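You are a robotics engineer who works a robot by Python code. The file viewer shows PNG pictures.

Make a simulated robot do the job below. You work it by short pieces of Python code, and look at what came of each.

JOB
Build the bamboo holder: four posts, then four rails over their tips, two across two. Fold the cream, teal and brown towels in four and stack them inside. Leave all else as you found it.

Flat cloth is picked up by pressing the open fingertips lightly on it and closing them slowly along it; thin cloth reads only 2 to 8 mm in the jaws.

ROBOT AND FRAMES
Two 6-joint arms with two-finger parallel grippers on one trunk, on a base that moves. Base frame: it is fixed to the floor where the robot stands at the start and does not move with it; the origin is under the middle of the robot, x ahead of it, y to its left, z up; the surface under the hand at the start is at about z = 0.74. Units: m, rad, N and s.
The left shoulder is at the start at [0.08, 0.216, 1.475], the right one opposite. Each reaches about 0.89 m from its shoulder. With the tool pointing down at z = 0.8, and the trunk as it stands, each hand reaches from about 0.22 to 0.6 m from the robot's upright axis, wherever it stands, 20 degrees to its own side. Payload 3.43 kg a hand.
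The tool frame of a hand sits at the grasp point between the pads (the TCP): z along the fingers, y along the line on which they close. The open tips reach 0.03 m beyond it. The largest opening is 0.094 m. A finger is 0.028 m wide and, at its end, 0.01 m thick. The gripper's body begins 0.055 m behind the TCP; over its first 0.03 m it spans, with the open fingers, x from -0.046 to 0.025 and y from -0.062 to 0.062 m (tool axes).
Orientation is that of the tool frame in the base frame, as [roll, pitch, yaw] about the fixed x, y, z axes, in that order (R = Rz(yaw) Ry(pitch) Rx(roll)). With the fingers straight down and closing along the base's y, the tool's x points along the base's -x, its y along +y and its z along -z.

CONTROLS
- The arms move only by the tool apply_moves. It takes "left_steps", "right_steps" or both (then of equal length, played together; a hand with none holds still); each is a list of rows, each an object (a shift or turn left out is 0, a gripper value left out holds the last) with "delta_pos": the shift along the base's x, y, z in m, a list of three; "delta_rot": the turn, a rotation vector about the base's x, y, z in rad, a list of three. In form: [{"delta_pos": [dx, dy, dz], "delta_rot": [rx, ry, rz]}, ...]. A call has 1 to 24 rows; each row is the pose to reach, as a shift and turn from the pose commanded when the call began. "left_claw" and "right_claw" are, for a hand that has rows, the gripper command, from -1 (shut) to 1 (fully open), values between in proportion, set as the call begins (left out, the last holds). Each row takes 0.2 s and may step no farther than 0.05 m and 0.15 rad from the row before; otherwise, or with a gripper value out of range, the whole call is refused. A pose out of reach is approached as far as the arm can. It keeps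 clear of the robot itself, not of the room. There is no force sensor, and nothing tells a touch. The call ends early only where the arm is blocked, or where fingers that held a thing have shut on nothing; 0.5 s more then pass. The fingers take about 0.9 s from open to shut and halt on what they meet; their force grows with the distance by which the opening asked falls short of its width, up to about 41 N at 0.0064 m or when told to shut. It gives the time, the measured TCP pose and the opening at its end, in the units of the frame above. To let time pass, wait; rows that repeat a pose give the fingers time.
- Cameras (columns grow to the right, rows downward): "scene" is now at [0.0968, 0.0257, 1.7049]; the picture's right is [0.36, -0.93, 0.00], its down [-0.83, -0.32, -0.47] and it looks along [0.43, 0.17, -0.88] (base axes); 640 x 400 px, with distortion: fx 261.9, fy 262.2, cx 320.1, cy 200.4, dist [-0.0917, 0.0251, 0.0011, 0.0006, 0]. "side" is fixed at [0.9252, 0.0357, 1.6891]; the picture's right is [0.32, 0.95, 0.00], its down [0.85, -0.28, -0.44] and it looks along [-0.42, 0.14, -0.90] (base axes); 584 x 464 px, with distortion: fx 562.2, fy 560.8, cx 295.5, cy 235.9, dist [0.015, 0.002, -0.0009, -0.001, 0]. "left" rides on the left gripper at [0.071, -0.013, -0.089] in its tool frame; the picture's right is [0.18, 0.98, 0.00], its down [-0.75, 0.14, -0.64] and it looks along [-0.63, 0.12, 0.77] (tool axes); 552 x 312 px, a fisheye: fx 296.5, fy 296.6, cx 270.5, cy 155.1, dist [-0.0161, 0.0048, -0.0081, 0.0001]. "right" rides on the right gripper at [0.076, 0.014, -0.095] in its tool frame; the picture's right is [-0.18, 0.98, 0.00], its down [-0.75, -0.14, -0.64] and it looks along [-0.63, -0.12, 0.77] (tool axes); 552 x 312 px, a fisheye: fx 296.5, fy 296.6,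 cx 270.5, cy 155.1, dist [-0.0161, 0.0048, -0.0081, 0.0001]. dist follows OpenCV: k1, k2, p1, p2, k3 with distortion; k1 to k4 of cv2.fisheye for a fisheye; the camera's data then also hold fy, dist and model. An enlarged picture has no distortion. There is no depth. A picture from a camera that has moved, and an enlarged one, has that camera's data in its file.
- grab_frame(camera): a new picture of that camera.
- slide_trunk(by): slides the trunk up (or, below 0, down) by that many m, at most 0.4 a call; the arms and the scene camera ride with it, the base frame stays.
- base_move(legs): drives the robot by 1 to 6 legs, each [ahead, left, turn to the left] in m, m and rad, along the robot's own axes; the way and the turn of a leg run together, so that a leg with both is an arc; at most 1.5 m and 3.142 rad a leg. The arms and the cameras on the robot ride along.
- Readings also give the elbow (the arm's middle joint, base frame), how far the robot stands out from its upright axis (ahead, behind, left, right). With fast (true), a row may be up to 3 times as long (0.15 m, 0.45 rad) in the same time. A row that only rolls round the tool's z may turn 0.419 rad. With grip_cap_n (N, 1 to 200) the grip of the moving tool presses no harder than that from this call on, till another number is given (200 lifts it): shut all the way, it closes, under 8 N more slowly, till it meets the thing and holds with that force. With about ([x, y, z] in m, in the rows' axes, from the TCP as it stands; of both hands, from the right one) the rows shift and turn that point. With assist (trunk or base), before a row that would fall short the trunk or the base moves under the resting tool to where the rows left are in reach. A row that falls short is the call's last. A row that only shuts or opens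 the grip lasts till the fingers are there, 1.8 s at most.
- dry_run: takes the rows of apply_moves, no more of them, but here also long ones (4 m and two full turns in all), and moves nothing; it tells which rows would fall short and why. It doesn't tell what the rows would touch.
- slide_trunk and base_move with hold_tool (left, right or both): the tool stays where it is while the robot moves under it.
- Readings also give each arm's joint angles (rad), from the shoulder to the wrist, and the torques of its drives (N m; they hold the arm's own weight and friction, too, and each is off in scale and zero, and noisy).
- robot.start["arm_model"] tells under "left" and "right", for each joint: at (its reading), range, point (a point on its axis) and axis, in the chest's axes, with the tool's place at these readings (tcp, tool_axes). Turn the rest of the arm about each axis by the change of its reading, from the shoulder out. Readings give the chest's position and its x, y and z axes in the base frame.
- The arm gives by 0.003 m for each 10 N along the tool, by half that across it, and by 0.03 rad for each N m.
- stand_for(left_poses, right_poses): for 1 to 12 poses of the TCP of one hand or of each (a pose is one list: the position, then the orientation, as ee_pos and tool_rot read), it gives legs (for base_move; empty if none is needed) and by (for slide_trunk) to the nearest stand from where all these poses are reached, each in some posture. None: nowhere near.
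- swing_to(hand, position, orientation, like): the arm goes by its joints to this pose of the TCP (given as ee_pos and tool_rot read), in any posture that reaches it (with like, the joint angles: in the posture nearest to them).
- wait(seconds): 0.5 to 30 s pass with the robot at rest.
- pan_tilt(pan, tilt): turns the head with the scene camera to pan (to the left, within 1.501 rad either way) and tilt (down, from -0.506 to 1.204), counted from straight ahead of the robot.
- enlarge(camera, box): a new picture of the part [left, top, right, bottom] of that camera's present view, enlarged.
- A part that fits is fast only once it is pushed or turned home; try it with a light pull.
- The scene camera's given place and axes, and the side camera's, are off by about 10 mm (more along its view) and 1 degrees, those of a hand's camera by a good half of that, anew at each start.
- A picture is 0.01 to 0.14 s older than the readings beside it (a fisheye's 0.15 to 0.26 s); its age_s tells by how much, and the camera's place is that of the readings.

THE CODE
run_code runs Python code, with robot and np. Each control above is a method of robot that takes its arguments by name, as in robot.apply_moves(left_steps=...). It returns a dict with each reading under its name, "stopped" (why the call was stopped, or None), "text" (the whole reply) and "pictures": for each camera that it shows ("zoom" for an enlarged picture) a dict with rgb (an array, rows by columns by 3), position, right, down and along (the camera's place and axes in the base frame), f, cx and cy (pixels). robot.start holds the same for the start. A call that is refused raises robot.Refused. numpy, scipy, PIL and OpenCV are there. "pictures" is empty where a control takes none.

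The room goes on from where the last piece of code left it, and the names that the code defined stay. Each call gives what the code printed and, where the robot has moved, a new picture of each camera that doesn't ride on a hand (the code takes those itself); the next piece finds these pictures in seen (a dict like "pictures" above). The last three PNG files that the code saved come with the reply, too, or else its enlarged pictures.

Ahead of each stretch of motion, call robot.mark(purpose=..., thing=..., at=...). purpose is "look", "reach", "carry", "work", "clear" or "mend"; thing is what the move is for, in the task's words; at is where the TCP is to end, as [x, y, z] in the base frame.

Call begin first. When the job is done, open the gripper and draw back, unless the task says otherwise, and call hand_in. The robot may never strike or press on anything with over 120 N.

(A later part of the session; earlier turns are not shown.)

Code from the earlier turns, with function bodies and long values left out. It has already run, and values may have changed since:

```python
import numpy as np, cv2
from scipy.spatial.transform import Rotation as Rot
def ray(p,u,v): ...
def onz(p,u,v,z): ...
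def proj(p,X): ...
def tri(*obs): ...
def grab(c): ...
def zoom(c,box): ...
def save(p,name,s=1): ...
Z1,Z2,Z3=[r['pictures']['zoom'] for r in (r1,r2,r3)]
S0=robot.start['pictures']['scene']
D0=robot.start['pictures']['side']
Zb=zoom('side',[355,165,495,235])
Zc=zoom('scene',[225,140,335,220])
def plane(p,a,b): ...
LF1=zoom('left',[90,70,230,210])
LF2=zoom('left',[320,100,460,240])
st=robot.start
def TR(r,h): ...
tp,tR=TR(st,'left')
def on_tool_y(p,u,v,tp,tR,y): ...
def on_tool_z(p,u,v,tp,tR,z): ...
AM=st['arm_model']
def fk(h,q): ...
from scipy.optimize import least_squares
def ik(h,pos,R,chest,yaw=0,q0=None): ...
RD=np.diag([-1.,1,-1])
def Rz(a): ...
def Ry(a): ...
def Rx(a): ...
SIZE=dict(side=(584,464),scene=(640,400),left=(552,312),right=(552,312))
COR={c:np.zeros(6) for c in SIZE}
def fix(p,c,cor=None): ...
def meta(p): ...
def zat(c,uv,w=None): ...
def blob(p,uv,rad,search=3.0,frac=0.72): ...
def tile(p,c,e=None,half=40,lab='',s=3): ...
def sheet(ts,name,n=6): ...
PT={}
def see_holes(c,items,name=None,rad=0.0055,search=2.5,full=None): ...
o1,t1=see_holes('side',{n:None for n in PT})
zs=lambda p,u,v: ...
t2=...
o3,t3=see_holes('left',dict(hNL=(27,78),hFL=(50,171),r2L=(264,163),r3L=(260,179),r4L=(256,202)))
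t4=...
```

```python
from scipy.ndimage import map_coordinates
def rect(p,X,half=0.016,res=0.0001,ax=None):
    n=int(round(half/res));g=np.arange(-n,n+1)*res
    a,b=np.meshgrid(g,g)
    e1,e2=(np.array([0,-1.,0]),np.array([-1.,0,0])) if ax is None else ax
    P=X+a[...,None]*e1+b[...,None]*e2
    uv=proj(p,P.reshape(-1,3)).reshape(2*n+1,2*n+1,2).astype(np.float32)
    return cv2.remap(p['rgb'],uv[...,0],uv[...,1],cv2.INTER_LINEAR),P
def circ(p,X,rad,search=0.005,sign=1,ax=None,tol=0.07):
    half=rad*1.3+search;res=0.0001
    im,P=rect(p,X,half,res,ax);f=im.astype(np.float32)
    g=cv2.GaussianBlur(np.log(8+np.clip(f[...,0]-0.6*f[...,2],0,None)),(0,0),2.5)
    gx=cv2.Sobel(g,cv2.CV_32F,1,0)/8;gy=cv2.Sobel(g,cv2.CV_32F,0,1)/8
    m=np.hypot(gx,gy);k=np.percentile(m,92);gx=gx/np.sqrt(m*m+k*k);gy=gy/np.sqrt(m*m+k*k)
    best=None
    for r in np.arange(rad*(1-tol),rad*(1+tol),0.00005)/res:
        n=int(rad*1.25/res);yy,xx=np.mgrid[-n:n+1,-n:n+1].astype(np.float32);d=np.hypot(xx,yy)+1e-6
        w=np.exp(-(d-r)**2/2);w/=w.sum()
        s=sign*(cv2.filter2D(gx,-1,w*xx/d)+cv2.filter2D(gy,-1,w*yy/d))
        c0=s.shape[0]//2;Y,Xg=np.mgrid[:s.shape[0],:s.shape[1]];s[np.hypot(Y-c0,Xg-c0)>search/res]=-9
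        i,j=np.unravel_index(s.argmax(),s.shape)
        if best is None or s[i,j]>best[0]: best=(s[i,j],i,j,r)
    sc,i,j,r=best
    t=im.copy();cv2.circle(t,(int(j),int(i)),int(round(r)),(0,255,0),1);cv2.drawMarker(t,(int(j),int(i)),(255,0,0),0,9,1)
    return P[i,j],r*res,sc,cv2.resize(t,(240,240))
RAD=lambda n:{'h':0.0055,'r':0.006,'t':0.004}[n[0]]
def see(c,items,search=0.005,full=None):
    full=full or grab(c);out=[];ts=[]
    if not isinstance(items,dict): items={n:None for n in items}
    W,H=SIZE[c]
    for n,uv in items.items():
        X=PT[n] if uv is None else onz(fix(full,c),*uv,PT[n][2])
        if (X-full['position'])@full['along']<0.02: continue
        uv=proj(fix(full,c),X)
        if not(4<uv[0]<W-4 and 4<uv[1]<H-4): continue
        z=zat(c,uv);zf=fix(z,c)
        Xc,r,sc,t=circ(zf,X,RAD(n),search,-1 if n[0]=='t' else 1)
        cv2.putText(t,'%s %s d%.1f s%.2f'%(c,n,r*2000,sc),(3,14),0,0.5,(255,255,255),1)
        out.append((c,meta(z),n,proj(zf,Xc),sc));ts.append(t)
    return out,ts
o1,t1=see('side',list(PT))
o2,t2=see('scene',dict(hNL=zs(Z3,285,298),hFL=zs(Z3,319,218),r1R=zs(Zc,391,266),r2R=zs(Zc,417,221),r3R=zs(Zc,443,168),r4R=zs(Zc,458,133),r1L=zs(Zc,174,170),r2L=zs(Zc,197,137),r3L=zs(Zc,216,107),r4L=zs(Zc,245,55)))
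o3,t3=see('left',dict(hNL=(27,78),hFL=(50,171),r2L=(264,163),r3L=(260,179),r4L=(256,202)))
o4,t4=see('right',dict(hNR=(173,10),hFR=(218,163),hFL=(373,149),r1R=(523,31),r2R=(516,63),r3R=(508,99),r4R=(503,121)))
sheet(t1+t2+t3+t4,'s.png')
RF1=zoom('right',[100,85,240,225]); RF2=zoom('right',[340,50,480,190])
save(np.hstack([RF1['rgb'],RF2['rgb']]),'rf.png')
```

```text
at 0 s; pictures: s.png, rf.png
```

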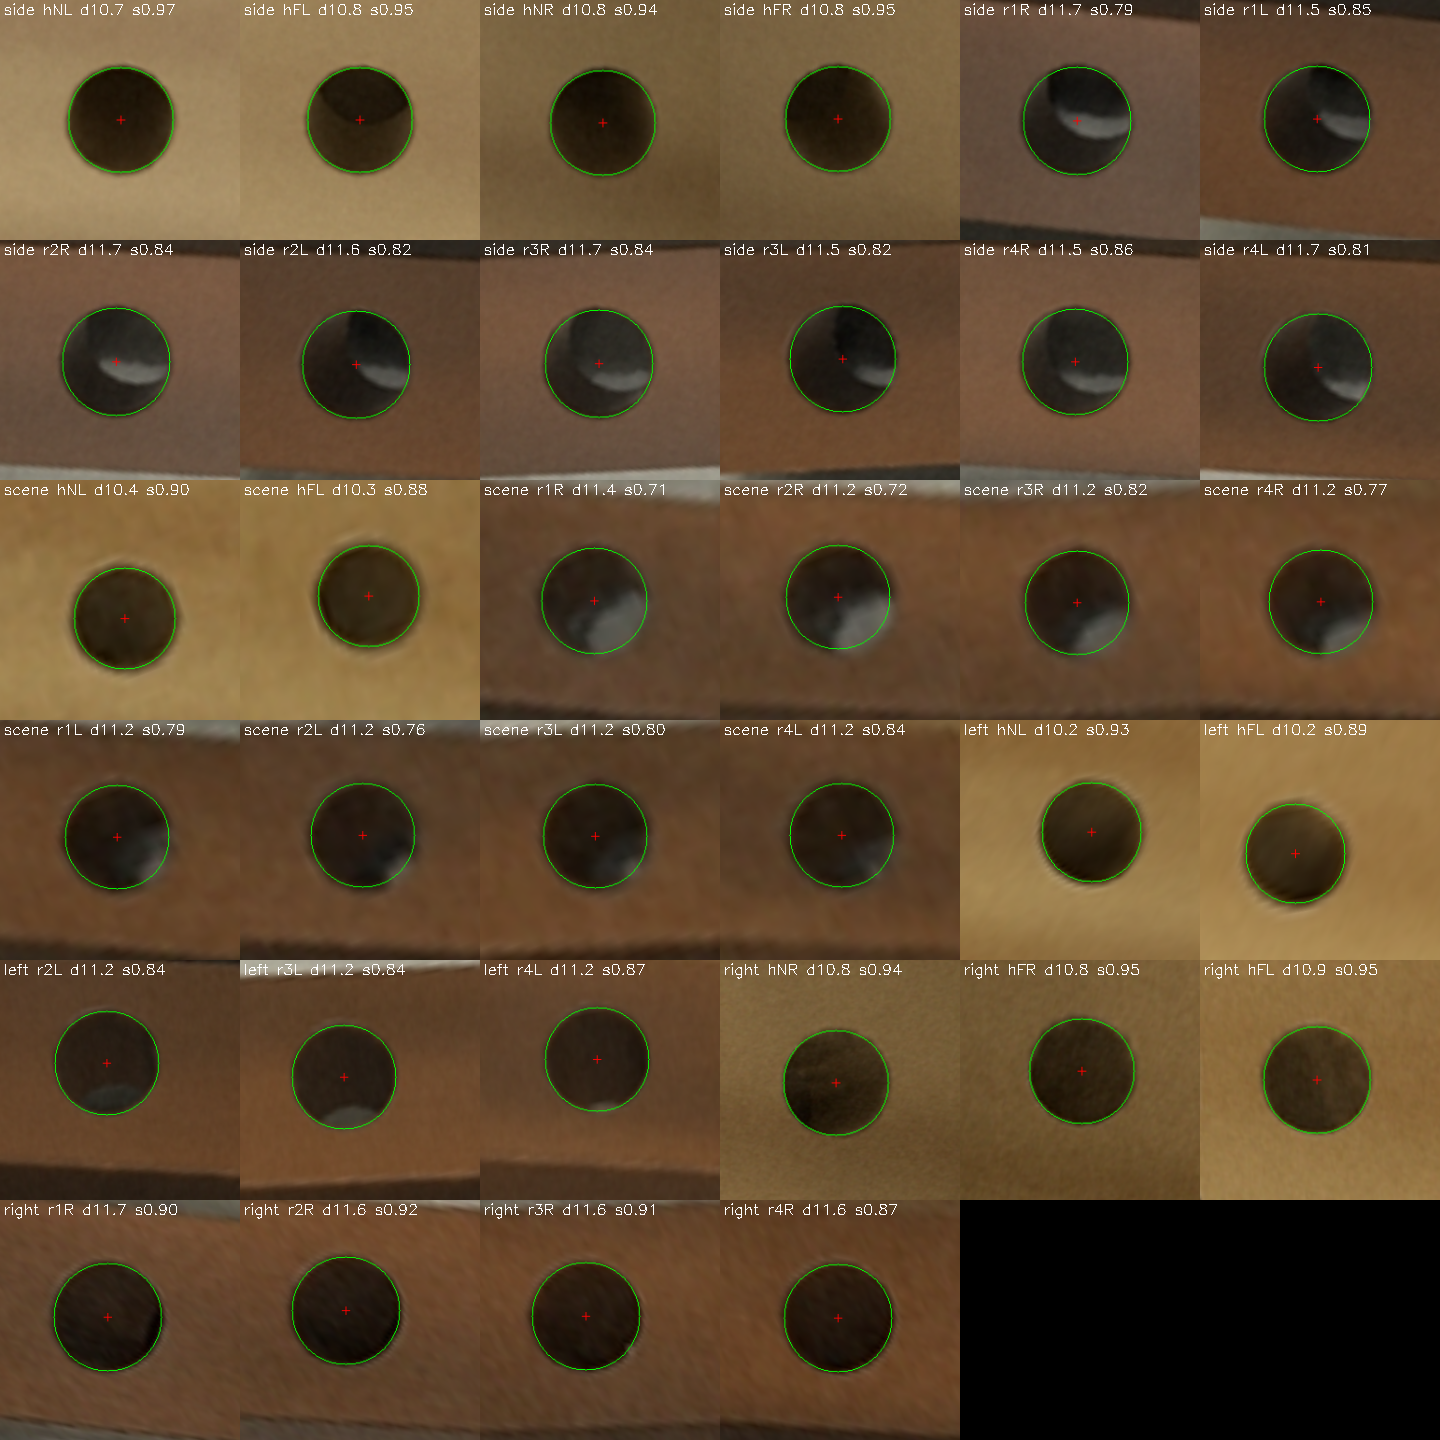

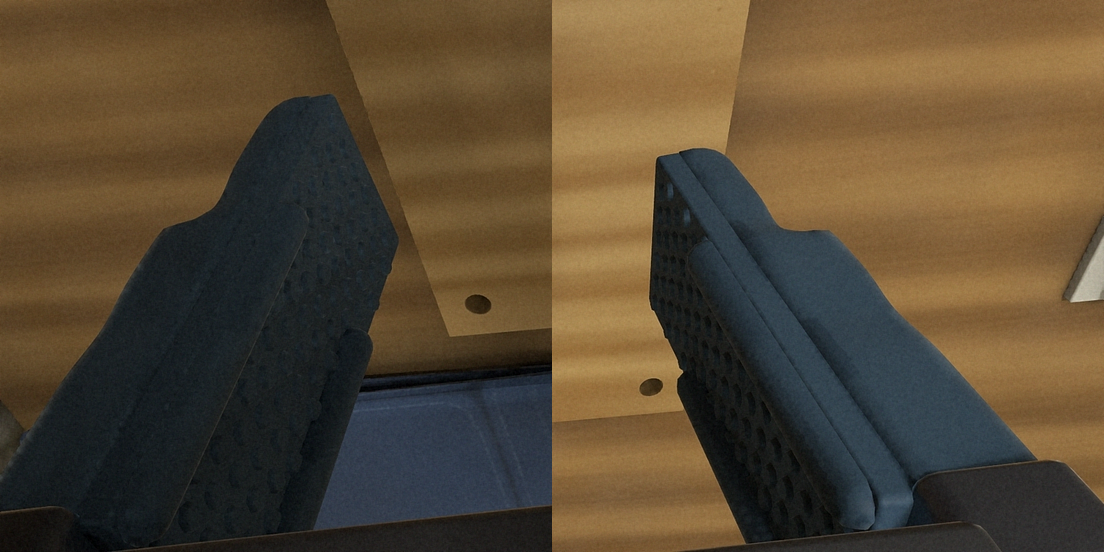

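```python
OBS=o1+o2+o3+o4
FO=[]
for c,p1,p2,uvs in [('left',LF1,LF2,[(394,115),(394,262),(136,98),(82,218)]),('right',RF1,RF2,[(333,96),(398,241),(105,157),(98,300)])]:
    tp,tR=TR(st,c)
    for p,uv,sx,sy in zip([p1,p1,p2,p2],uvs,[1,-1,1,-1],[-1,-1,1,1]):
        FO.append((c,meta(p),uv,sx,sy,tp,tR))
CAMS=['side','scene','left','right']
SHOT={}
def skey(c,p): return (c,)+tuple(np.round(np.r_[p['position'],p['along']],4))
def pin(p,cor,X):
    A=np.stack([p['right'],p['down'],p['along']],1)
    B=A@Rot.from_rotvec(cor[3:]).as_matrix();x=(X-p['position']-A@cor[:3])@B
    return np.stack([x[...,0]/x[...,2]*p['f']+p['cx'],x[...,1]/x[...,2]*p['f']+p['cy']],-1)
def BA(verbose=True,fw=1.0):
    global FP
    names=sorted({o[2] for o in OBS});shots=sorted({skey(o[0],o[1]) for o in OBS if o[0]!='side'})
    x0=np.r_[np.concatenate([COR[c] for c in CAMS]),np.concatenate([PT[n] for n in names]),np.zeros(6*len(shots)),0.013,0.03,0.047]
    ni={n:24+3*i for i,n in enumerate(names)};si={s:24+3*len(names)+6*i for i,s in enumerate(shots)}
    G={}
    for o in OBS: G.setdefault(skey(o[0],o[1]),[]).append(o)
    GG=[]
    for k,os_ in G.items():
        p=os_[0][1];A=np.stack([p['right'],p['down'],p['along']],1);U,_,Vt=np.linalg.svd(A);A=U@Vt
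        xy=np.array([[(o[3][0]-o[1]['cx'])/o[1]['f'],(o[3][1]-o[1]['cy'])/o[1]['f']] for o in os_])
        GG.append((k,p['position'],A,xy,np.array([ni[o[2]] for o in os_]),np.array([o[1]['f'] for o in os_]),os_))
    def f(x,rep=False):
        r=[]
        for k,pos,A,xy,ii,ff,os_ in GG:
            c=k[0];cor=x[6*CAMS.index(c):][:6]+(x[si[k]:si[k]+6] if k in si else 0)
            B=A@Rot.from_rotvec(cor[3:]).as_matrix();X=x[ii[:,None]+np.arange(3)]
            y=(X-pos-A@cor[:3])@B;e=(y[:,:2]/y[:,2:]-xy)
            sig=np.maximum(0.5/ff,0.00012/y[:,2])
            r.append((e/sig[:,None]).ravel())
            if rep:
                mm=np.linalg.norm(e,axis=1)*y[:,2]*1000
                if mm.max()>0.5: print(c,pos,[(o[2],round(m,2)) for o,m in zip(os_,mm) if m>0.5])
        for i,c in enumerate(CAMS):
            s=np.array([.01,.01,.02,.017,.017,.017])*(0.6 if i>1 else 1);r.append(x[6*i:6*i+6]/s)
        for k in shots: r.append(x[si[k]:si[k]+6]/np.array([.0006,.0006,.0006,.0015,.0015,.0015]))
        w,zt,g=x[-3:];r.append([(w-.0135)/.001,(zt-.03)/.001,(g-.047)/.0005])
        for c,p,uv,sx,sy,tp,tR in FO:
            e=pin(p,x[6*CAMS.index(c):][:6],tp+tR@np.array([sx*w,sy*g,zt]))-uv;r.append(fw*e/3)
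            if rep and verbose>1: print(c,e)
        for pre in 'hrt':
            z=np.array([x[ni[n]+2] for n in names if n[0]==pre and len(n)<=3])
            if len(z): r.append((z-z.mean())/0.0004)
        return np.concatenate(r)
    s=least_squares(f,x0,x_scale=0.001,loss='soft_l1',f_scale=2.0);x=s.x
    for i,c in enumerate(CAMS): COR[c]=x[6*i:6*i+6].copy()
    for n in names: PT[n]=x[ni[n]:ni[n]+3].copy()
    for k in shots: SHOT[k]=x[si[k]:si[k]+6].copy()
    FP=x[-3:]
    if verbose:
        f(x,True);C=np.sqrt(np.diag(np.linalg.inv(s.jac.T@s.jac)))
        print('cost',s.cost,len(s.fun),'finger',FP)
        for i,c in enumerate(CAMS): print(c,COR[c],'+-',C[6*i:6*i+6])
        for n in names: print(n,PT[n],'+-',C[ni[n]:ni[n]+3])
BA(2)
for i,(a,b) in enumerate([((93,236),(332,255)),((229,204),(264,227)),((364,172),(197,201)),((497,140),(132,175))]):
    X,e=tri((fix(Zb,'side'),*a),(fix(Zc,'scene'),*b));PT['t%d'%(i+1)]=X;print(X,e)
T=['t1','t2','t3','t4']
o1,t1=see('side',T,0.002);o2,t2=see('scene',T,0.002);o3,t3=see('left',['t1','t3','t4'],0.003)
sheet(t1+t2+t3,'s.png')
```

```text
left [-0.917   1.7112]
left [ 1.3486 -2.642 ]
left [ 0.21   -0.1363]
left [-0.5184  0.1458]
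right [-0.941  -1.7326]
right [0.3031 0.2393]
right [0.4599 0.564 ]
right [0.1215 1.6761]
cost 5.3357804617647195 141 finger [0.0134 0.03   0.047 ]
side [-0.0006 -0.0012  0.001  -0.0022 -0.0036  0.0025] +- [0.0023 0.003  0.0025 0.0027 0.0022 0.0024]
scene [ 0.0012  0.0072 -0.0039 -0.002   0.0169  0.0102] +- [0.0035 0.004  0.0026 0.004  0.0034 0.0028]
left [-0.0005 -0.0031 -0.0177  0.0014 -0.0035  0.0039] +- [0.0005 0.0008 0.0019 0.0029 0.0026 0.0023]
right [-0.0007  0.0012  0.0039 -0.0022 -0.0131 -0.0068] +- [0.0005 0.0008 0.0017 0.0028 0.0032 0.0023]
hFL [0.7146 0.0688 0.7622] +- [0.0016 0.0009 0.0023]
hFR [ 0.7031 -0.1469  0.7623] +- [0.0016 0.0014 0.0022]
hNL [0.4988 0.0805 0.7623] +- [0.0012 0.0007 0.0022]
hNR [ 0.4871 -0.1353  0.7622] +- [0.0012 0.0012 0.0023]
r1L [0.5729 0.5104 0.7624] +- [0.0018 0.0011 0.0023]
r1R [0.5496 0.2954 0.7624] +- [0.0014 0.0008 0.0023]
r2L [0.6113 0.5067 0.7624] +- [0.0018 0.0011 0.0023]
r2R [0.5986 0.2911 0.7624] +- [0.0015 0.0008 0.0023]
r3L [0.6467 0.5064 0.7624] +- [0.0019 0.0011 0.0023]
r3R [0.6564 0.2904 0.7624] +- [0.0016 0.0008 0.0023]
r4L [0.7092 0.5069 0.7624] +- [0.002  0.0011 0.0023]
r4R [0.696  0.2912 0.7623] +- [0.0017 0.0008 0.0024]
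[0.5066 0.3205 0.8364] [0.0001, 0.0001]
[0.5108 0.3803 0.8372] [0.0002, 0.0002]
[0.5143 0.4408 0.8368] [0.0002, 0.0002]
[0.518  0.5007 0.8372] [0.0001, 0.0001]
at 0 s; pictures: s.png
```

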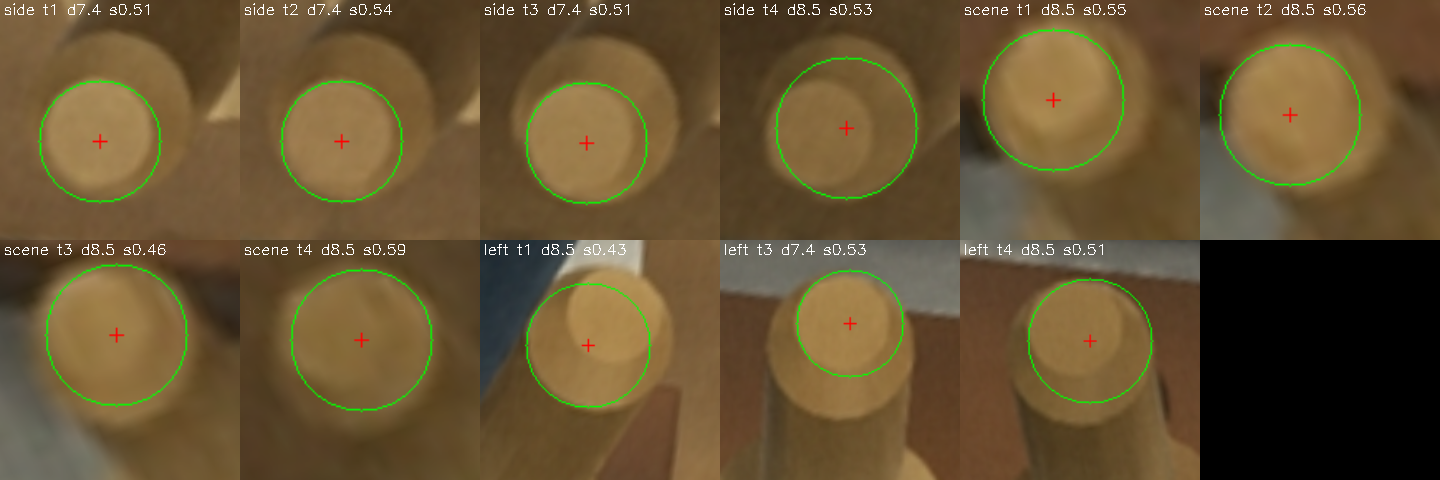

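```python
RAD=lambda n:{'h':0.0054,'r':0.0058,'t':0.0033}[n[0]]
o1,t1=see('side',T,0.002);o3,t3=see('left',['t1','t3','t4'],0.003)
sheet(t1+t3,'s.png')
OBS+=o1+o3
for i,b in enumerate([(332,255),(264,227),(197,201),(132,175)]): OBS.append(('scene',meta(Zc),'t%d'%(i+1),np.array(b,float),1))
BA(False);print({n:PT[n] for n in T})
# elevation views of post 4 from three cameras
def elev(c,X,half=0.06,res=0.0002,zc=None,w=None,full=None):
    full=full or grab(c);Xc=np.array([X[0],X[1],zc]);z=fix(zat(c,proj(fix(full,c),Xc),w),c)
    d=Xc-z['position'];d[2]=0;d/=np.linalg.norm(d);e1=np.array([d[1],-d[0],0])
    im,P=rect(z,Xc,half,res,(e1,np.array([0,0,-1.])));im=im.copy()
    for zz in np.arange(np.ceil((zc-half)*100)/100,zc+half,0.01):
        r=int(round((zc+half-zz)/res));cv2.line(im,(im.shape[1]//2-4,r),(im.shape[1]//2+4,r),(0,255,255),1);cv2.line(im,(0,r),(20,r),(0,255,255),1);cv2.putText(im,'%.2f'%zz,(22,r+4),0,0.4,(0,255,255),1)
    return im
save(np.hstack([elev(c,PT['t4'],zc=0.79)[:,:] for c in ['side','left']]),'e.png')
D=fix(D0,'side');S=fix(S0,'scene')
ims=[rect(fix(zoom('side',[330,160,540,350]),'side'),np.array([0.61,0.40,0.7624]),0.16,0.0004)[0],rect(fix(Z3,'scene'),np.array([0.78,0.1,0.742]),0.56,0.0014)[0]]
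save(np.hstack(ims),'top.png')
```

```text
{'t1': array([0.5074, 0.3208, 0.8397]), 't2': array([0.5112, 0.3807, 0.84  ]), 't3': array([0.5148, 0.4406, 0.8401]), 't4': array([0.5186, 0.5005, 0.84  ])}
at 0 s; pictures: s.png, e.png, top.png
```

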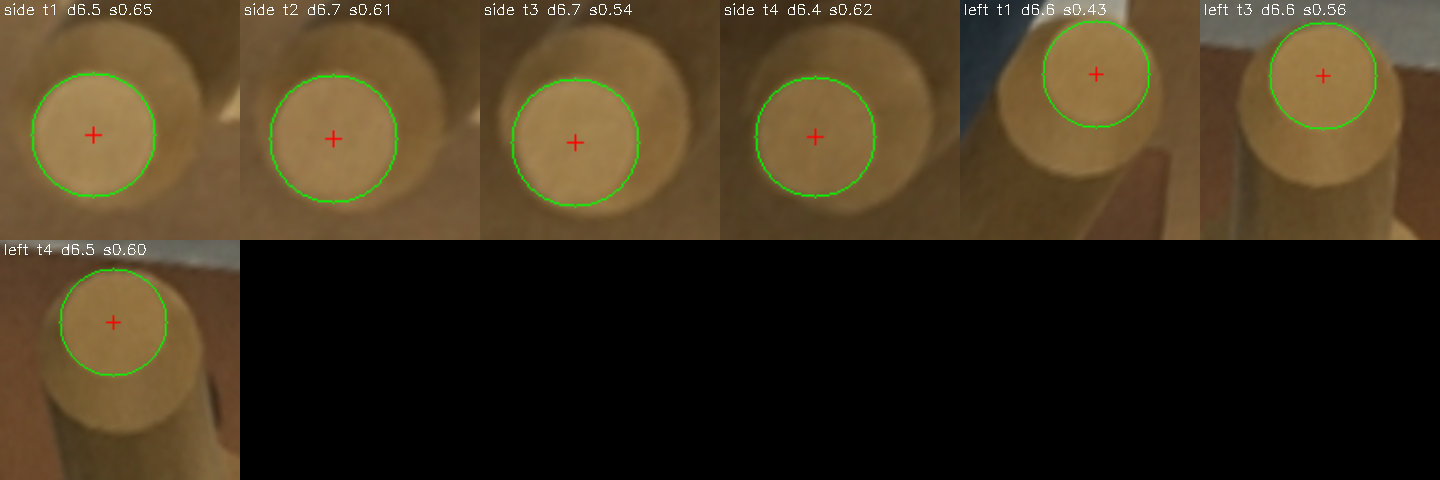

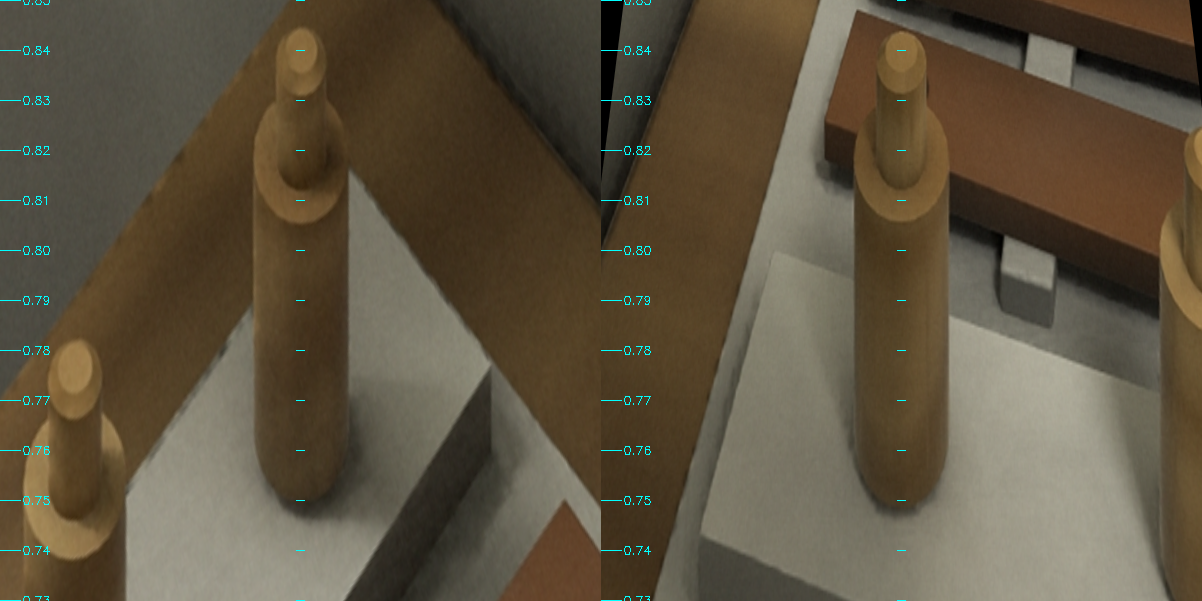

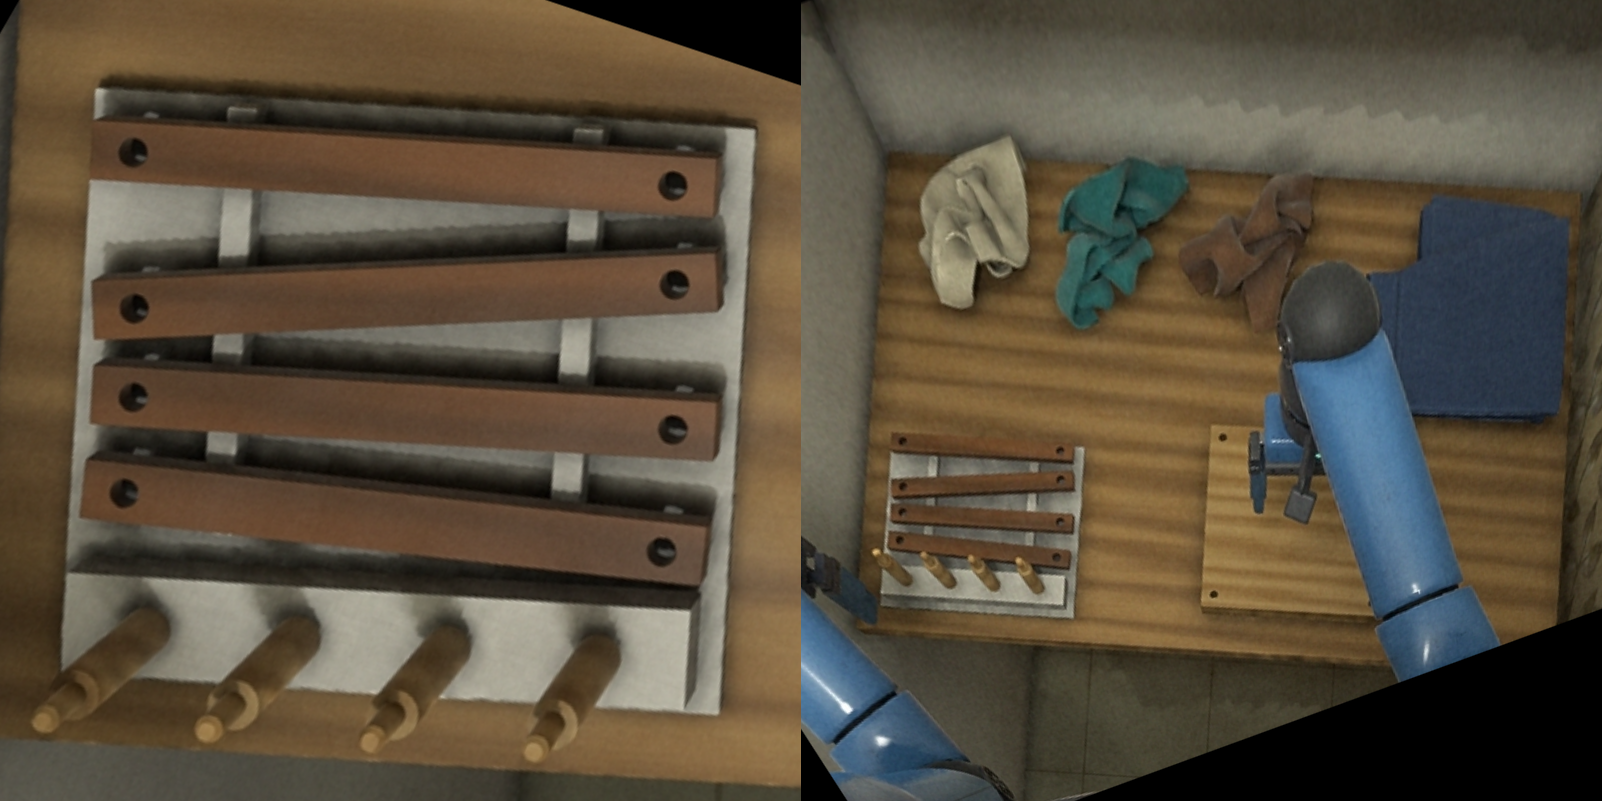

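```python
from scipy.spatial.transform import Slerp
LAST=st;CMD={}
def sync(r=None,hands=('left','right')):
    r=r or LAST
    for h in hands: CMD[h]=TR(r,h)
sync()
def upd(r,show=True):
    global LAST
    LAST=r
    if show:
        print('t=%.1f'%r['time_s'],'stopped:',r['stopped'])
        for h in ('left','right'): print(' ',h,np.array(r[h+'_ee_pos']),np.array(r[h+'_tool_rot']),'gap',r[h+'_finger_gap'])
    return r
def claw(gap): return float(np.clip(gap/0.047-1,-1,1))
def dense(start,wps,rnd=0.03):
    P=[np.array(start[0],float)]+[np.array(w[0],float) for w in wps];Rs=[start[1]]
    for w in wps: Rs.append(Rs[-1] if w[1] is None else w[1])
    pts=[];us=[]
    n=len(P)
    def add(a,b,ua,ub):
        for t in np.linspace(0,1,30)[1:]: pts.append(a+(b-a)*t);us.append(ua+(ub-ua)*t)
    pts.append(P[0]);us.append(0.)
    for i in range(1,n):
        if i<n-1:
            l1=np.linalg.norm(P[i]-P[i-1]);l2=np.linalg.norm(P[i+1]-P[i]);r_=min(rnd,l1/2,l2/2)
            if r_>1e-5:
                a=P[i]+(P[i-1]-P[i])*r_/l1;b=P[i]+(P[i+1]-P[i])*r_/l2;ua=i-r_/l1;ub=i+r_/l2
                add(pts[-1],a,us[-1],ua)
                for t in np.linspace(0,1,20)[1:]: pts.append((1-t)**2*a+2*t*(1-t)*P[i]+t*t*b);us.append(ua+(ub-ua)*t)
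                continue
        add(pts[-1],P[i],us[-1],i)
    us=np.clip(us,0,n-1);sl=Slerp(np.arange(n),Rot.from_matrix(np.array(Rs)))
    return np.array(pts),us,sl
def plan(h,wps,v=0.04,w=0.12,rnd=0.03,n=None):
    pts,us,sl=dense(CMD[h],wps,rnd);Rs=sl(us)
    ds=np.maximum(np.linalg.norm(np.diff(pts,axis=0),axis=1)/v,(Rs[1:]*Rs[:-1].inv()).magnitude()/w)+1e-9
    s=np.r_[0,np.cumsum(ds)]
    if n is None: return max(1,int(np.ceil(s[-1]+(1.0 if s[-1]>2 else -1e-3))))
    wt=np.ones(n)
    if n>2: wt[0]=wt[-1]=0.5
    t=np.cumsum(wt)/wt.sum()*s[-1]
    return [(np.array([np.interp(x,s,pts[:,k]) for k in range(3)]),sl(np.interp(x,s,us)).as_matrix()) for x in t]
def rows(h,poses):
    p0,R0_=CMD[h]
    return [dict(delta_pos=[float(a) for a in p-p0],delta_rot=[float(a) for a in Rot.from_matrix(R@R0_.T).as_rotvec()]) for p,R in poses]
def play(left=None,right=None,lg=None,rg=None,dry=False,show=True,**kw):
    P={h:p for h,p in (('left',left),('right',right)) if p is not None};n=len(next(iter(P.values())))
    if dry:
        idx=np.unique(np.linspace(0,n-1,min(n,24)).round().astype(int))
        r=robot.dry_run(**{h+'_steps':rows(h,[p[i] for i in idx]) for h,p in P.items()});print(r['text']);return r
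    for i in range(0,n,24):
        a={h+'_steps':rows(h,p[i:i+24]) for h,p in P.items()}
        if i==0:
            if lg is not None: a['left_claw']=claw(lg)
            if rg is not None: a['right_claw']=claw(rg)
        r=robot.apply_moves(**a,**kw)
        for h,p in P.items(): CMD[h]=p[min(i+23,n-1)]
        if r['stopped']:
            print('STOPPED',r['text']);sync(r,list(P));break
    return upd(r,show)
def go(left=None,right=None,v=0.04,w=0.12,rnd=0.03,hold=0,n=None,**kw):
    W={h:p for h,p in (('left',left),('right',right)) if p is not None}
    W={h:([p] if isinstance(p,tuple) else p) for h,p in W.items()}
    n=n or max(plan(h,p,v,w,rnd) for h,p in W.items())
    P={h:plan(h,p,v,w,rnd,n) for h,p in W.items()}
    P={h:p+[p[-1]]*hold for h,p in P.items()}
    return play(**P,**kw)
V=lambda *a:np.array(a,float)
def mark(p,t,at): robot.mark(purpose=p,thing=t,at=[round(float(a),4) for a in at])
RPK=Rz(np.radians(40))@Ry(np.radians(-15))@RD
print(RPK[:,2])
for P in [(0.58,-0.29,0.98),(0.60,-0.29,0.97),(0.56,-0.29,0.96)]:
    q,e,pts=ik('right',P,RPK,V(0.2,0,1.405));print(q.round(2),e,pts[[3,5]],'cam',P+RPK@V(0.076,0.014,-0.095))
go(left=(V(0.307,0.321,0.975),RD),right=(V(0.38,-0.29,1.04),RPK),dry=True)
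```

```text
[ 0.1983  0.1664 -0.9659]
[ 0.4  -0.12  0.    2.25  0.25 -2.   -0.97] 1.1867004555323522e-06 [[ 0.2729 -0.2128  1.0409]
 [ 0.5394 -0.3241  1.178 ]] cam [ 0.4959 -0.3423  1.0521]
[ 0.37 -0.08  0.    2.18  0.25 -1.96 -0.96] 8.173807469857112e-09 [[ 0.2859 -0.2181  1.0409]
 [ 0.5594 -0.3241  1.168 ]] cam [ 0.5159 -0.3423  1.0421]
[ 0.42 -0.2   0.    2.25  0.25 -1.93 -1.02] 1.1691596902834385e-10 [[ 0.2478 -0.2013  1.0425]
 [ 0.5194 -0.3241  1.158 ]] cam [ 0.4759 -0.3423  1.0321]
every row is in reach
at 0 s; pictures: scene, side
```

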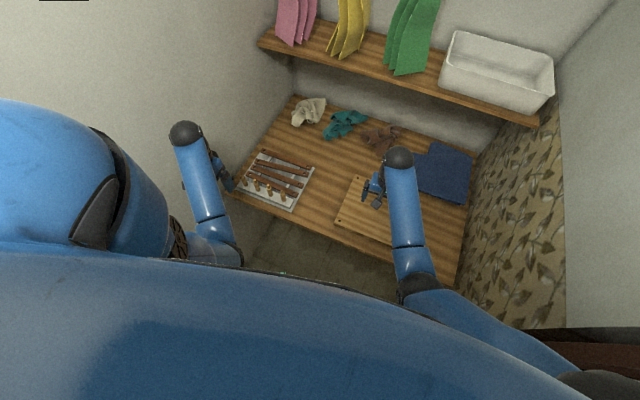

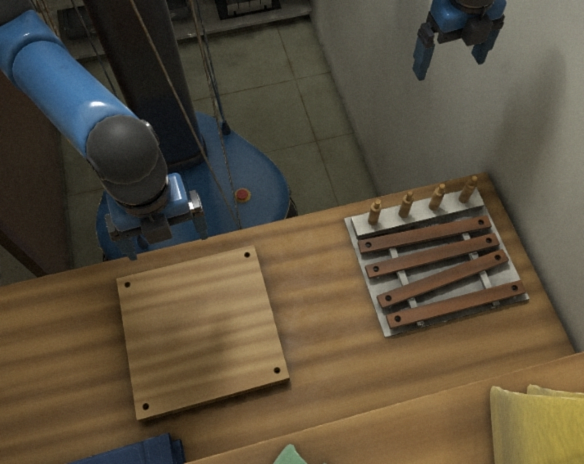

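```python
mark('reach','first post',(0.507,0.321,0.905))
go(left=(V(0.307,0.321,0.975),RD),right=(V(0.38,-0.275,1.04),RPK),lg=0.045)
print(LAST['stands out'])
o3,t3=see('left',list(PT),0.003)
r=upd(robot.base_move(legs=[[0.2,0,0]]));print(r['text'])
if not r['stopped']:
    r=upd(robot.slide_trunk(by=-0.07));print(r['text'])
sync()
sheet(t3,'s0.png')
save(np.hstack([grab('left')['rgb'],grab('right')['rgb']]),'h.png')
```

```text
t=2.3 stopped: None
  left [0.3068 0.3205 0.9756] [3.138 0.002 3.142] gap 0.0446
  right [ 0.3789 -0.2751  1.0401] [ 3.14   0.265 -2.443] gap 0.094
[0.43, 0.33, 0.37, 0.36]
t=4.7 stopped: None
  left [0.5083 0.3204 0.9756] [3.14  0.002 3.14 ] gap 0.0446
  right [ 0.5802 -0.2757  1.0405] [-3.142  0.263 -2.447] gap 0.094
time_s: 4.7
left_ee_pos: [0.5083, 0.3204, 0.9756]
left_tool_rot: [3.14, 0.002, 3.14]
left_finger_gap: 0.0446
left_joint angles: [0.435, -0.278, 0.0, 2.166, -0.002, -1.885, -0.435]
left_joint torques: [0.13, 2.99, 0.21, 7.32, 0.01, 0.06, -0.04]
left_elbow: [0.225, 0.189, 1.117]
right_ee_pos: [0.5802, -0.2757, 1.0405]
right_tool_rot: [-3.142, 0.263, -2.447]
right_finger_gap: 0.094
right_joint angles: [0.347, -0.152, 0.0, 2.246, 0.244, -1.951, -0.935]
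right_joint torques: [-0.66, 4.89, 0.45, 4.96, 0.35, 0.25, -0.15]
right_elbow: [0.265, -0.21, 1.111]
trunk travel left (down, up): [-0.807, 0.033]
robot x, y, heading: [0.1994, 0.0007, -0.007]
stands out: [0.43, 0.36, 0.37, 0.36]
chest position: [0.2006, -0.0001, 1.4752]
chest axes: [[1.0, -0.0016, 0.0013], [0.0016, 1.0, 0.0], [-0.0013, 0.0, 1.0]]
head pan, tilt: [0.367, 1.086]
t=6.1 stopped: None
  left [0.5102 0.3203 0.9054] [3.138 0.002 3.14 ] gap 0.0446
  right [ 0.5823 -0.276   0.9703] [ 3.14   0.262 -2.447] gap 0.094
time_s: 6.1
left_ee_pos: [0.5102, 0.3203, 0.9054]
left_tool_rot: [3.138, 0.002, 3.14]
left_finger_gap: 0.0446
left_joint angles: [0.433, -0.278, 0.0, 2.166, -0.002, -1.885, -0.433]
left_joint torques: [-0.13, 2.65, 0.11, 6.82, -0.03, 0.04, -0.01]
left_elbow: [0.225, 0.189, 1.047]
right_ee_pos: [0.5823, -0.276, 0.9703]
right_tool_rot: [3.14, 0.262, -2.447]
right_finger_gap: 0.094
right_joint angles: [0.347, -0.15, 0.0, 2.246, 0.244, -1.951, -0.935]
right_joint torques: [-0.66, 4.56, 0.34, 4.46, 0.27, 0.17, -0.2]
right_elbow: [0.266, -0.21, 1.042]
trunk travel left (down, up): [-0.737, 0.103]
robot x, y, heading: [0.1997, 0.0007, -0.007]
stands out: [0.43, 0.36, 0.37, 0.36]
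chest position: [0.203, -0.0001, 1.4052]
chest axes: [[1.0, -0.0016, -0.0002], [0.0016, 1.0, 0.0], [0.0002, 0.0, 1.0]]
head pan, tilt: [0.367, 1.086]
at 6 s; pictures: scene, side, s0.png, h.png
```

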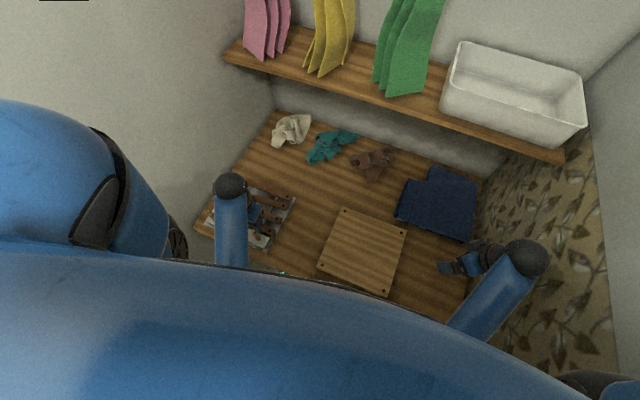

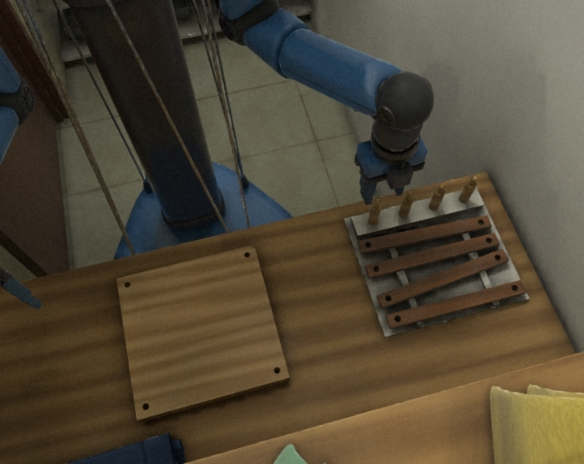

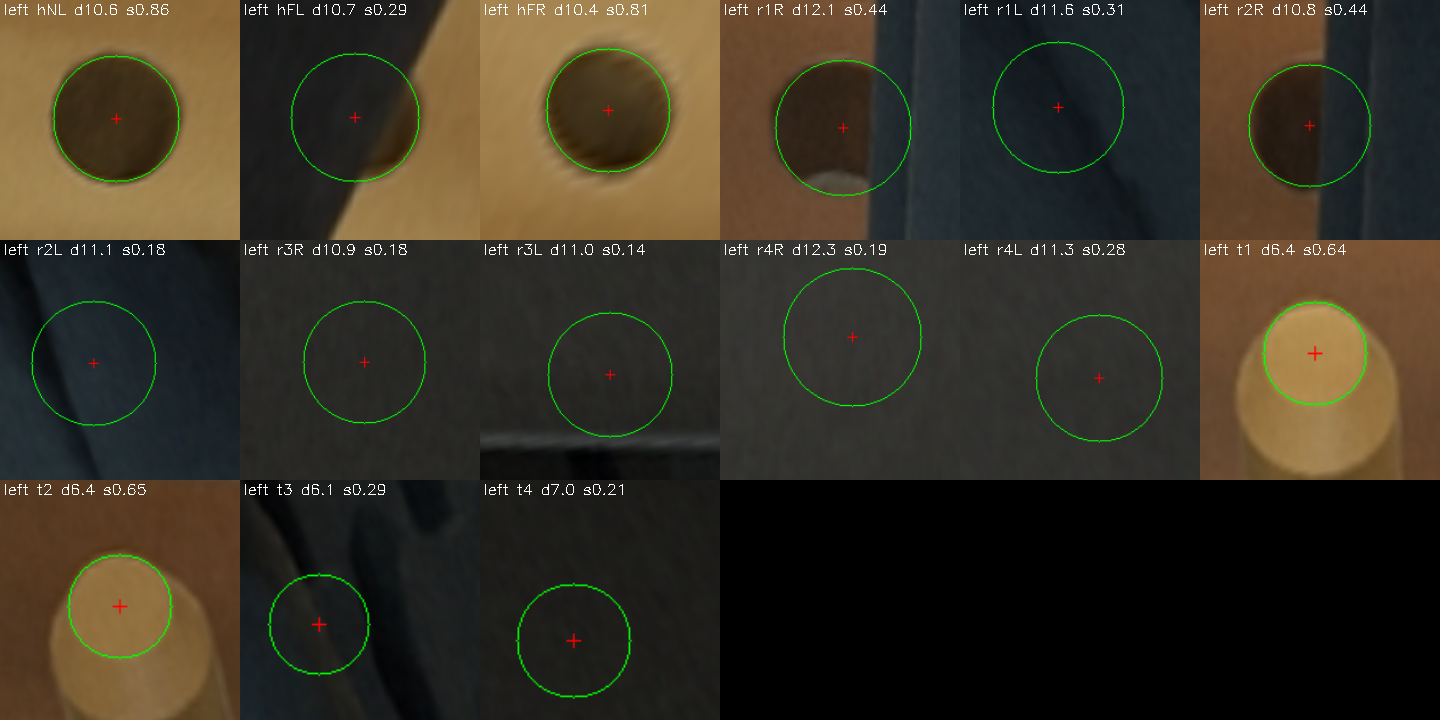

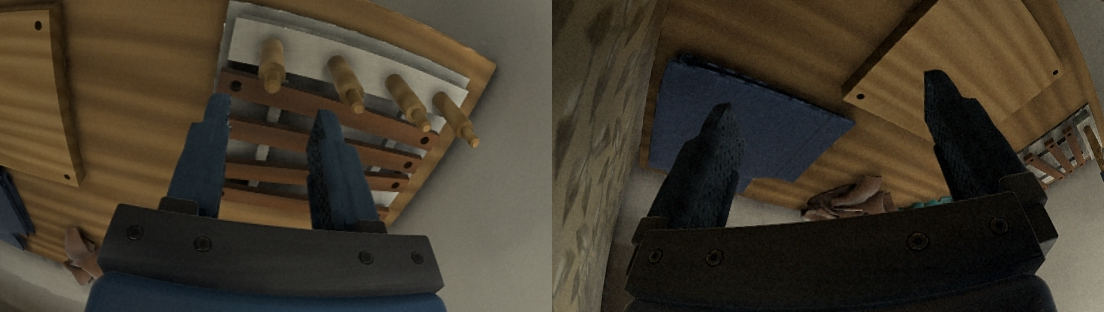

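```python
good=lambda os_:[o for o in os_ if o[4]>(0.5 if o[2][0]=='t' else 0.66)]
OBS+=good(o3)
oa,ta=see('left',list(PT),0.003);ob,tb=see('right',['hFR','hNL'],0.004);oc,tc=see('scene',['hFR','hNL','hNR','hFL','r2R','r3R','r4R'],0.004)
OBS+=good(oa+ob+oc);sheet(ta+tb+tc,'s.png');BA()
for k,v in SHOT.items(): print(k[:4],v)
```

```text
scene [0.0968 0.0257 1.7049] [('t1', np.float64(1.2)), ('t3', np.float64(0.53))]
cost 26.17616654701441 237 finger [0.0135 0.0299 0.0472]
side [-0.0003 -0.0052  0.0011 -0.0055 -0.0035  0.0026] +- [0.0017 0.0024 0.0016 0.0022 0.0017 0.0014]
scene [-0.      0.0004 -0.0039 -0.0082  0.0175  0.0117] +- [0.002  0.0023 0.002  0.0025 0.0022 0.0018]
left [-0.0007 -0.0033 -0.0188 -0.0012 -0.0027  0.0039] +- [0.0004 0.0007 0.0016 0.0018 0.0016 0.0015]
right [-0.0006  0.0015  0.003  -0.0016 -0.0136 -0.0069] +- [0.0004 0.0008 0.0015 0.0026 0.002  0.0016]
hFL [0.7142 0.0693 0.7635] +- [0.0009 0.0006 0.0015]
hFR [ 0.7026 -0.1464  0.7635] +- [0.001  0.0007 0.0015]
hNL [0.4987 0.0811 0.7634] +- [0.0009 0.0005 0.0015]
hNR [ 0.4869 -0.1348  0.7633] +- [0.001  0.0006 0.0015]
r1L [0.5729 0.5104 0.7636] +- [0.001  0.0007 0.0015]
r1R [0.5495 0.2958 0.7636] +- [0.0009 0.0005 0.0015]
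r2L [0.6111 0.5068 0.7636] +- [0.001  0.0007 0.0015]
r2R [0.5984 0.2915 0.7637] +- [0.0009 0.0005 0.0015]
r3L [0.6466 0.5065 0.7636] +- [0.001  0.0007 0.0015]
r3R [0.6562 0.2908 0.7637] +- [0.0009 0.0006 0.0015]
r4L [0.7089 0.5071 0.7637] +- [0.001  0.0007 0.0015]
r4R [0.6957 0.2916 0.7636] +- [0.0009 0.0006 0.0015]
t1 [0.5071 0.3211 0.8406] +- [0.0009 0.0004 0.0015]
t2 [0.5108 0.381  0.8407] +- [0.0009 0.0005 0.0015]
t3 [0.5144 0.4407 0.8408] +- [0.0009 0.0005 0.0015]
t4 [0.5181 0.5007 0.8407] +- [0.001  0.0006 0.0015]
('left', np.float64(0.3084), np.float64(0.4604), np.float64(1.1087)) [ 0.      0.      0.0002  0.0004 -0.0004 -0.0003]
('right', np.float64(0.446), np.float64(-0.0188), np.float64(1.0696)) [ 0.0003  0.0001  0.     -0.0005  0.0004 -0.    ]
('scene', np.float64(0.0968), np.float64(0.0257), np.float64(1.7049)) [-0.     -0.0003 -0.0007  0.0005  0.      0.0002]
('left', np.float64(0.2342), np.float64(0.3072), np.float64(1.064)) [-0.0002 -0.0001 -0.0001  0.      0.0002  0.0003]
('left', np.float64(0.4377), np.float64(0.3072), np.float64(0.9937)) [-0.0001  0.0001 -0.0004 -0.0005 -0.0001  0.    ]
('right', np.float64(0.4977), np.float64(-0.3286), np.float64(1.0416)) [-0.0001 -0.0003  0.0001  0.0006 -0.0003 -0.0004]
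('scene', np.float64(0.2995), np.float64(0.0253), np.float64(1.635)) [ 0.      0.0003  0.0007 -0.0005  0.0001 -0.0002]
at 6 s; pictures: s.png
```

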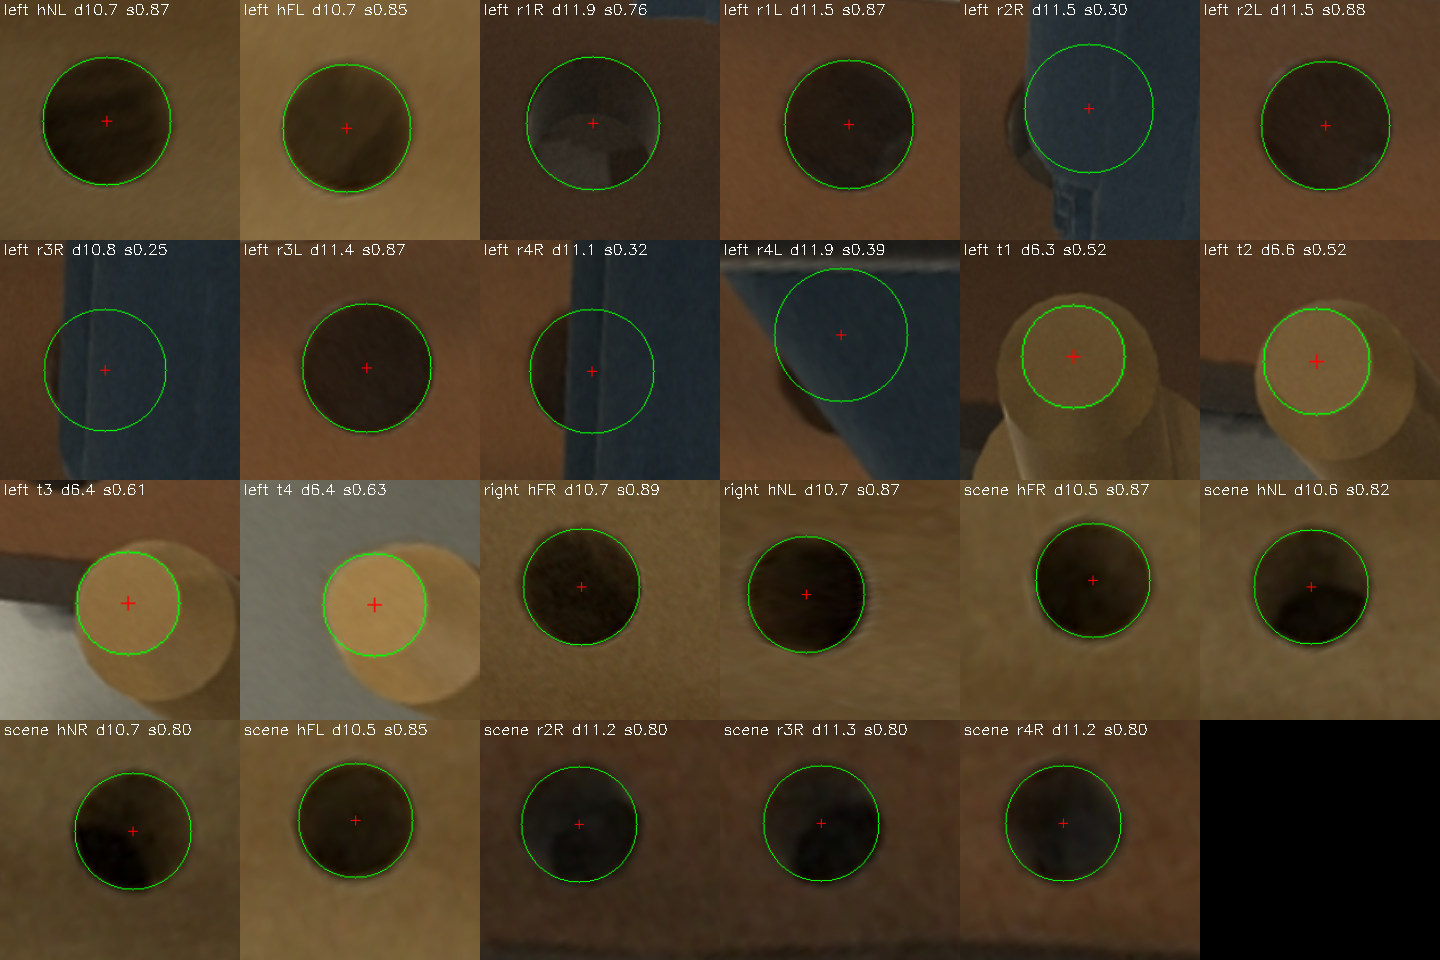

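```python
ZG=0.816
def xy(n,z): return V(PT[n][0],PT[n][1],z)
mark('reach','first post',xy('t1',ZG))
go(left=[(xy('t1',0.88),RD),(xy('t1',ZG),RD)],v=0.03,lg=0.04)
LZ=zoom('left',[190,10,350,170])
def draw_post(p,c,axis_pt,axis,zs_,rs,col=(0,255,255)):
    im=p['rgb'].copy();q=fix(p,c);e1=np.cross(axis,[0,1,0]);e1/=np.linalg.norm(e1);e2=np.cross(axis,e1)
    for z_,r_ in zip(zs_,rs):
        a=np.linspace(0,2*np.pi,40)[:,None];uv=proj(q,axis_pt+axis*z_+r_*(np.cos(a)*e1+np.sin(a)*e2))
        for u in uv: cv2.circle(im,tuple(int(round(b)) for b in u),1,col,-1)
    return im
save(draw_post(LZ,'left',PT['t1'],V(0,0,-1),[0,0.021,0.079],[0.0033,0.0095,0.0095]),'a.png',1.5)
```

```text
t=7.4 stopped: None
  left [0.5067 0.3213 0.816 ] [3.14  0.002 3.14 ] gap 0.0396
  right [ 0.5821 -0.276   0.97  ] [ 3.14   0.262 -2.447] gap 0.094
at 7 s; pictures: scene, side, a.png
```

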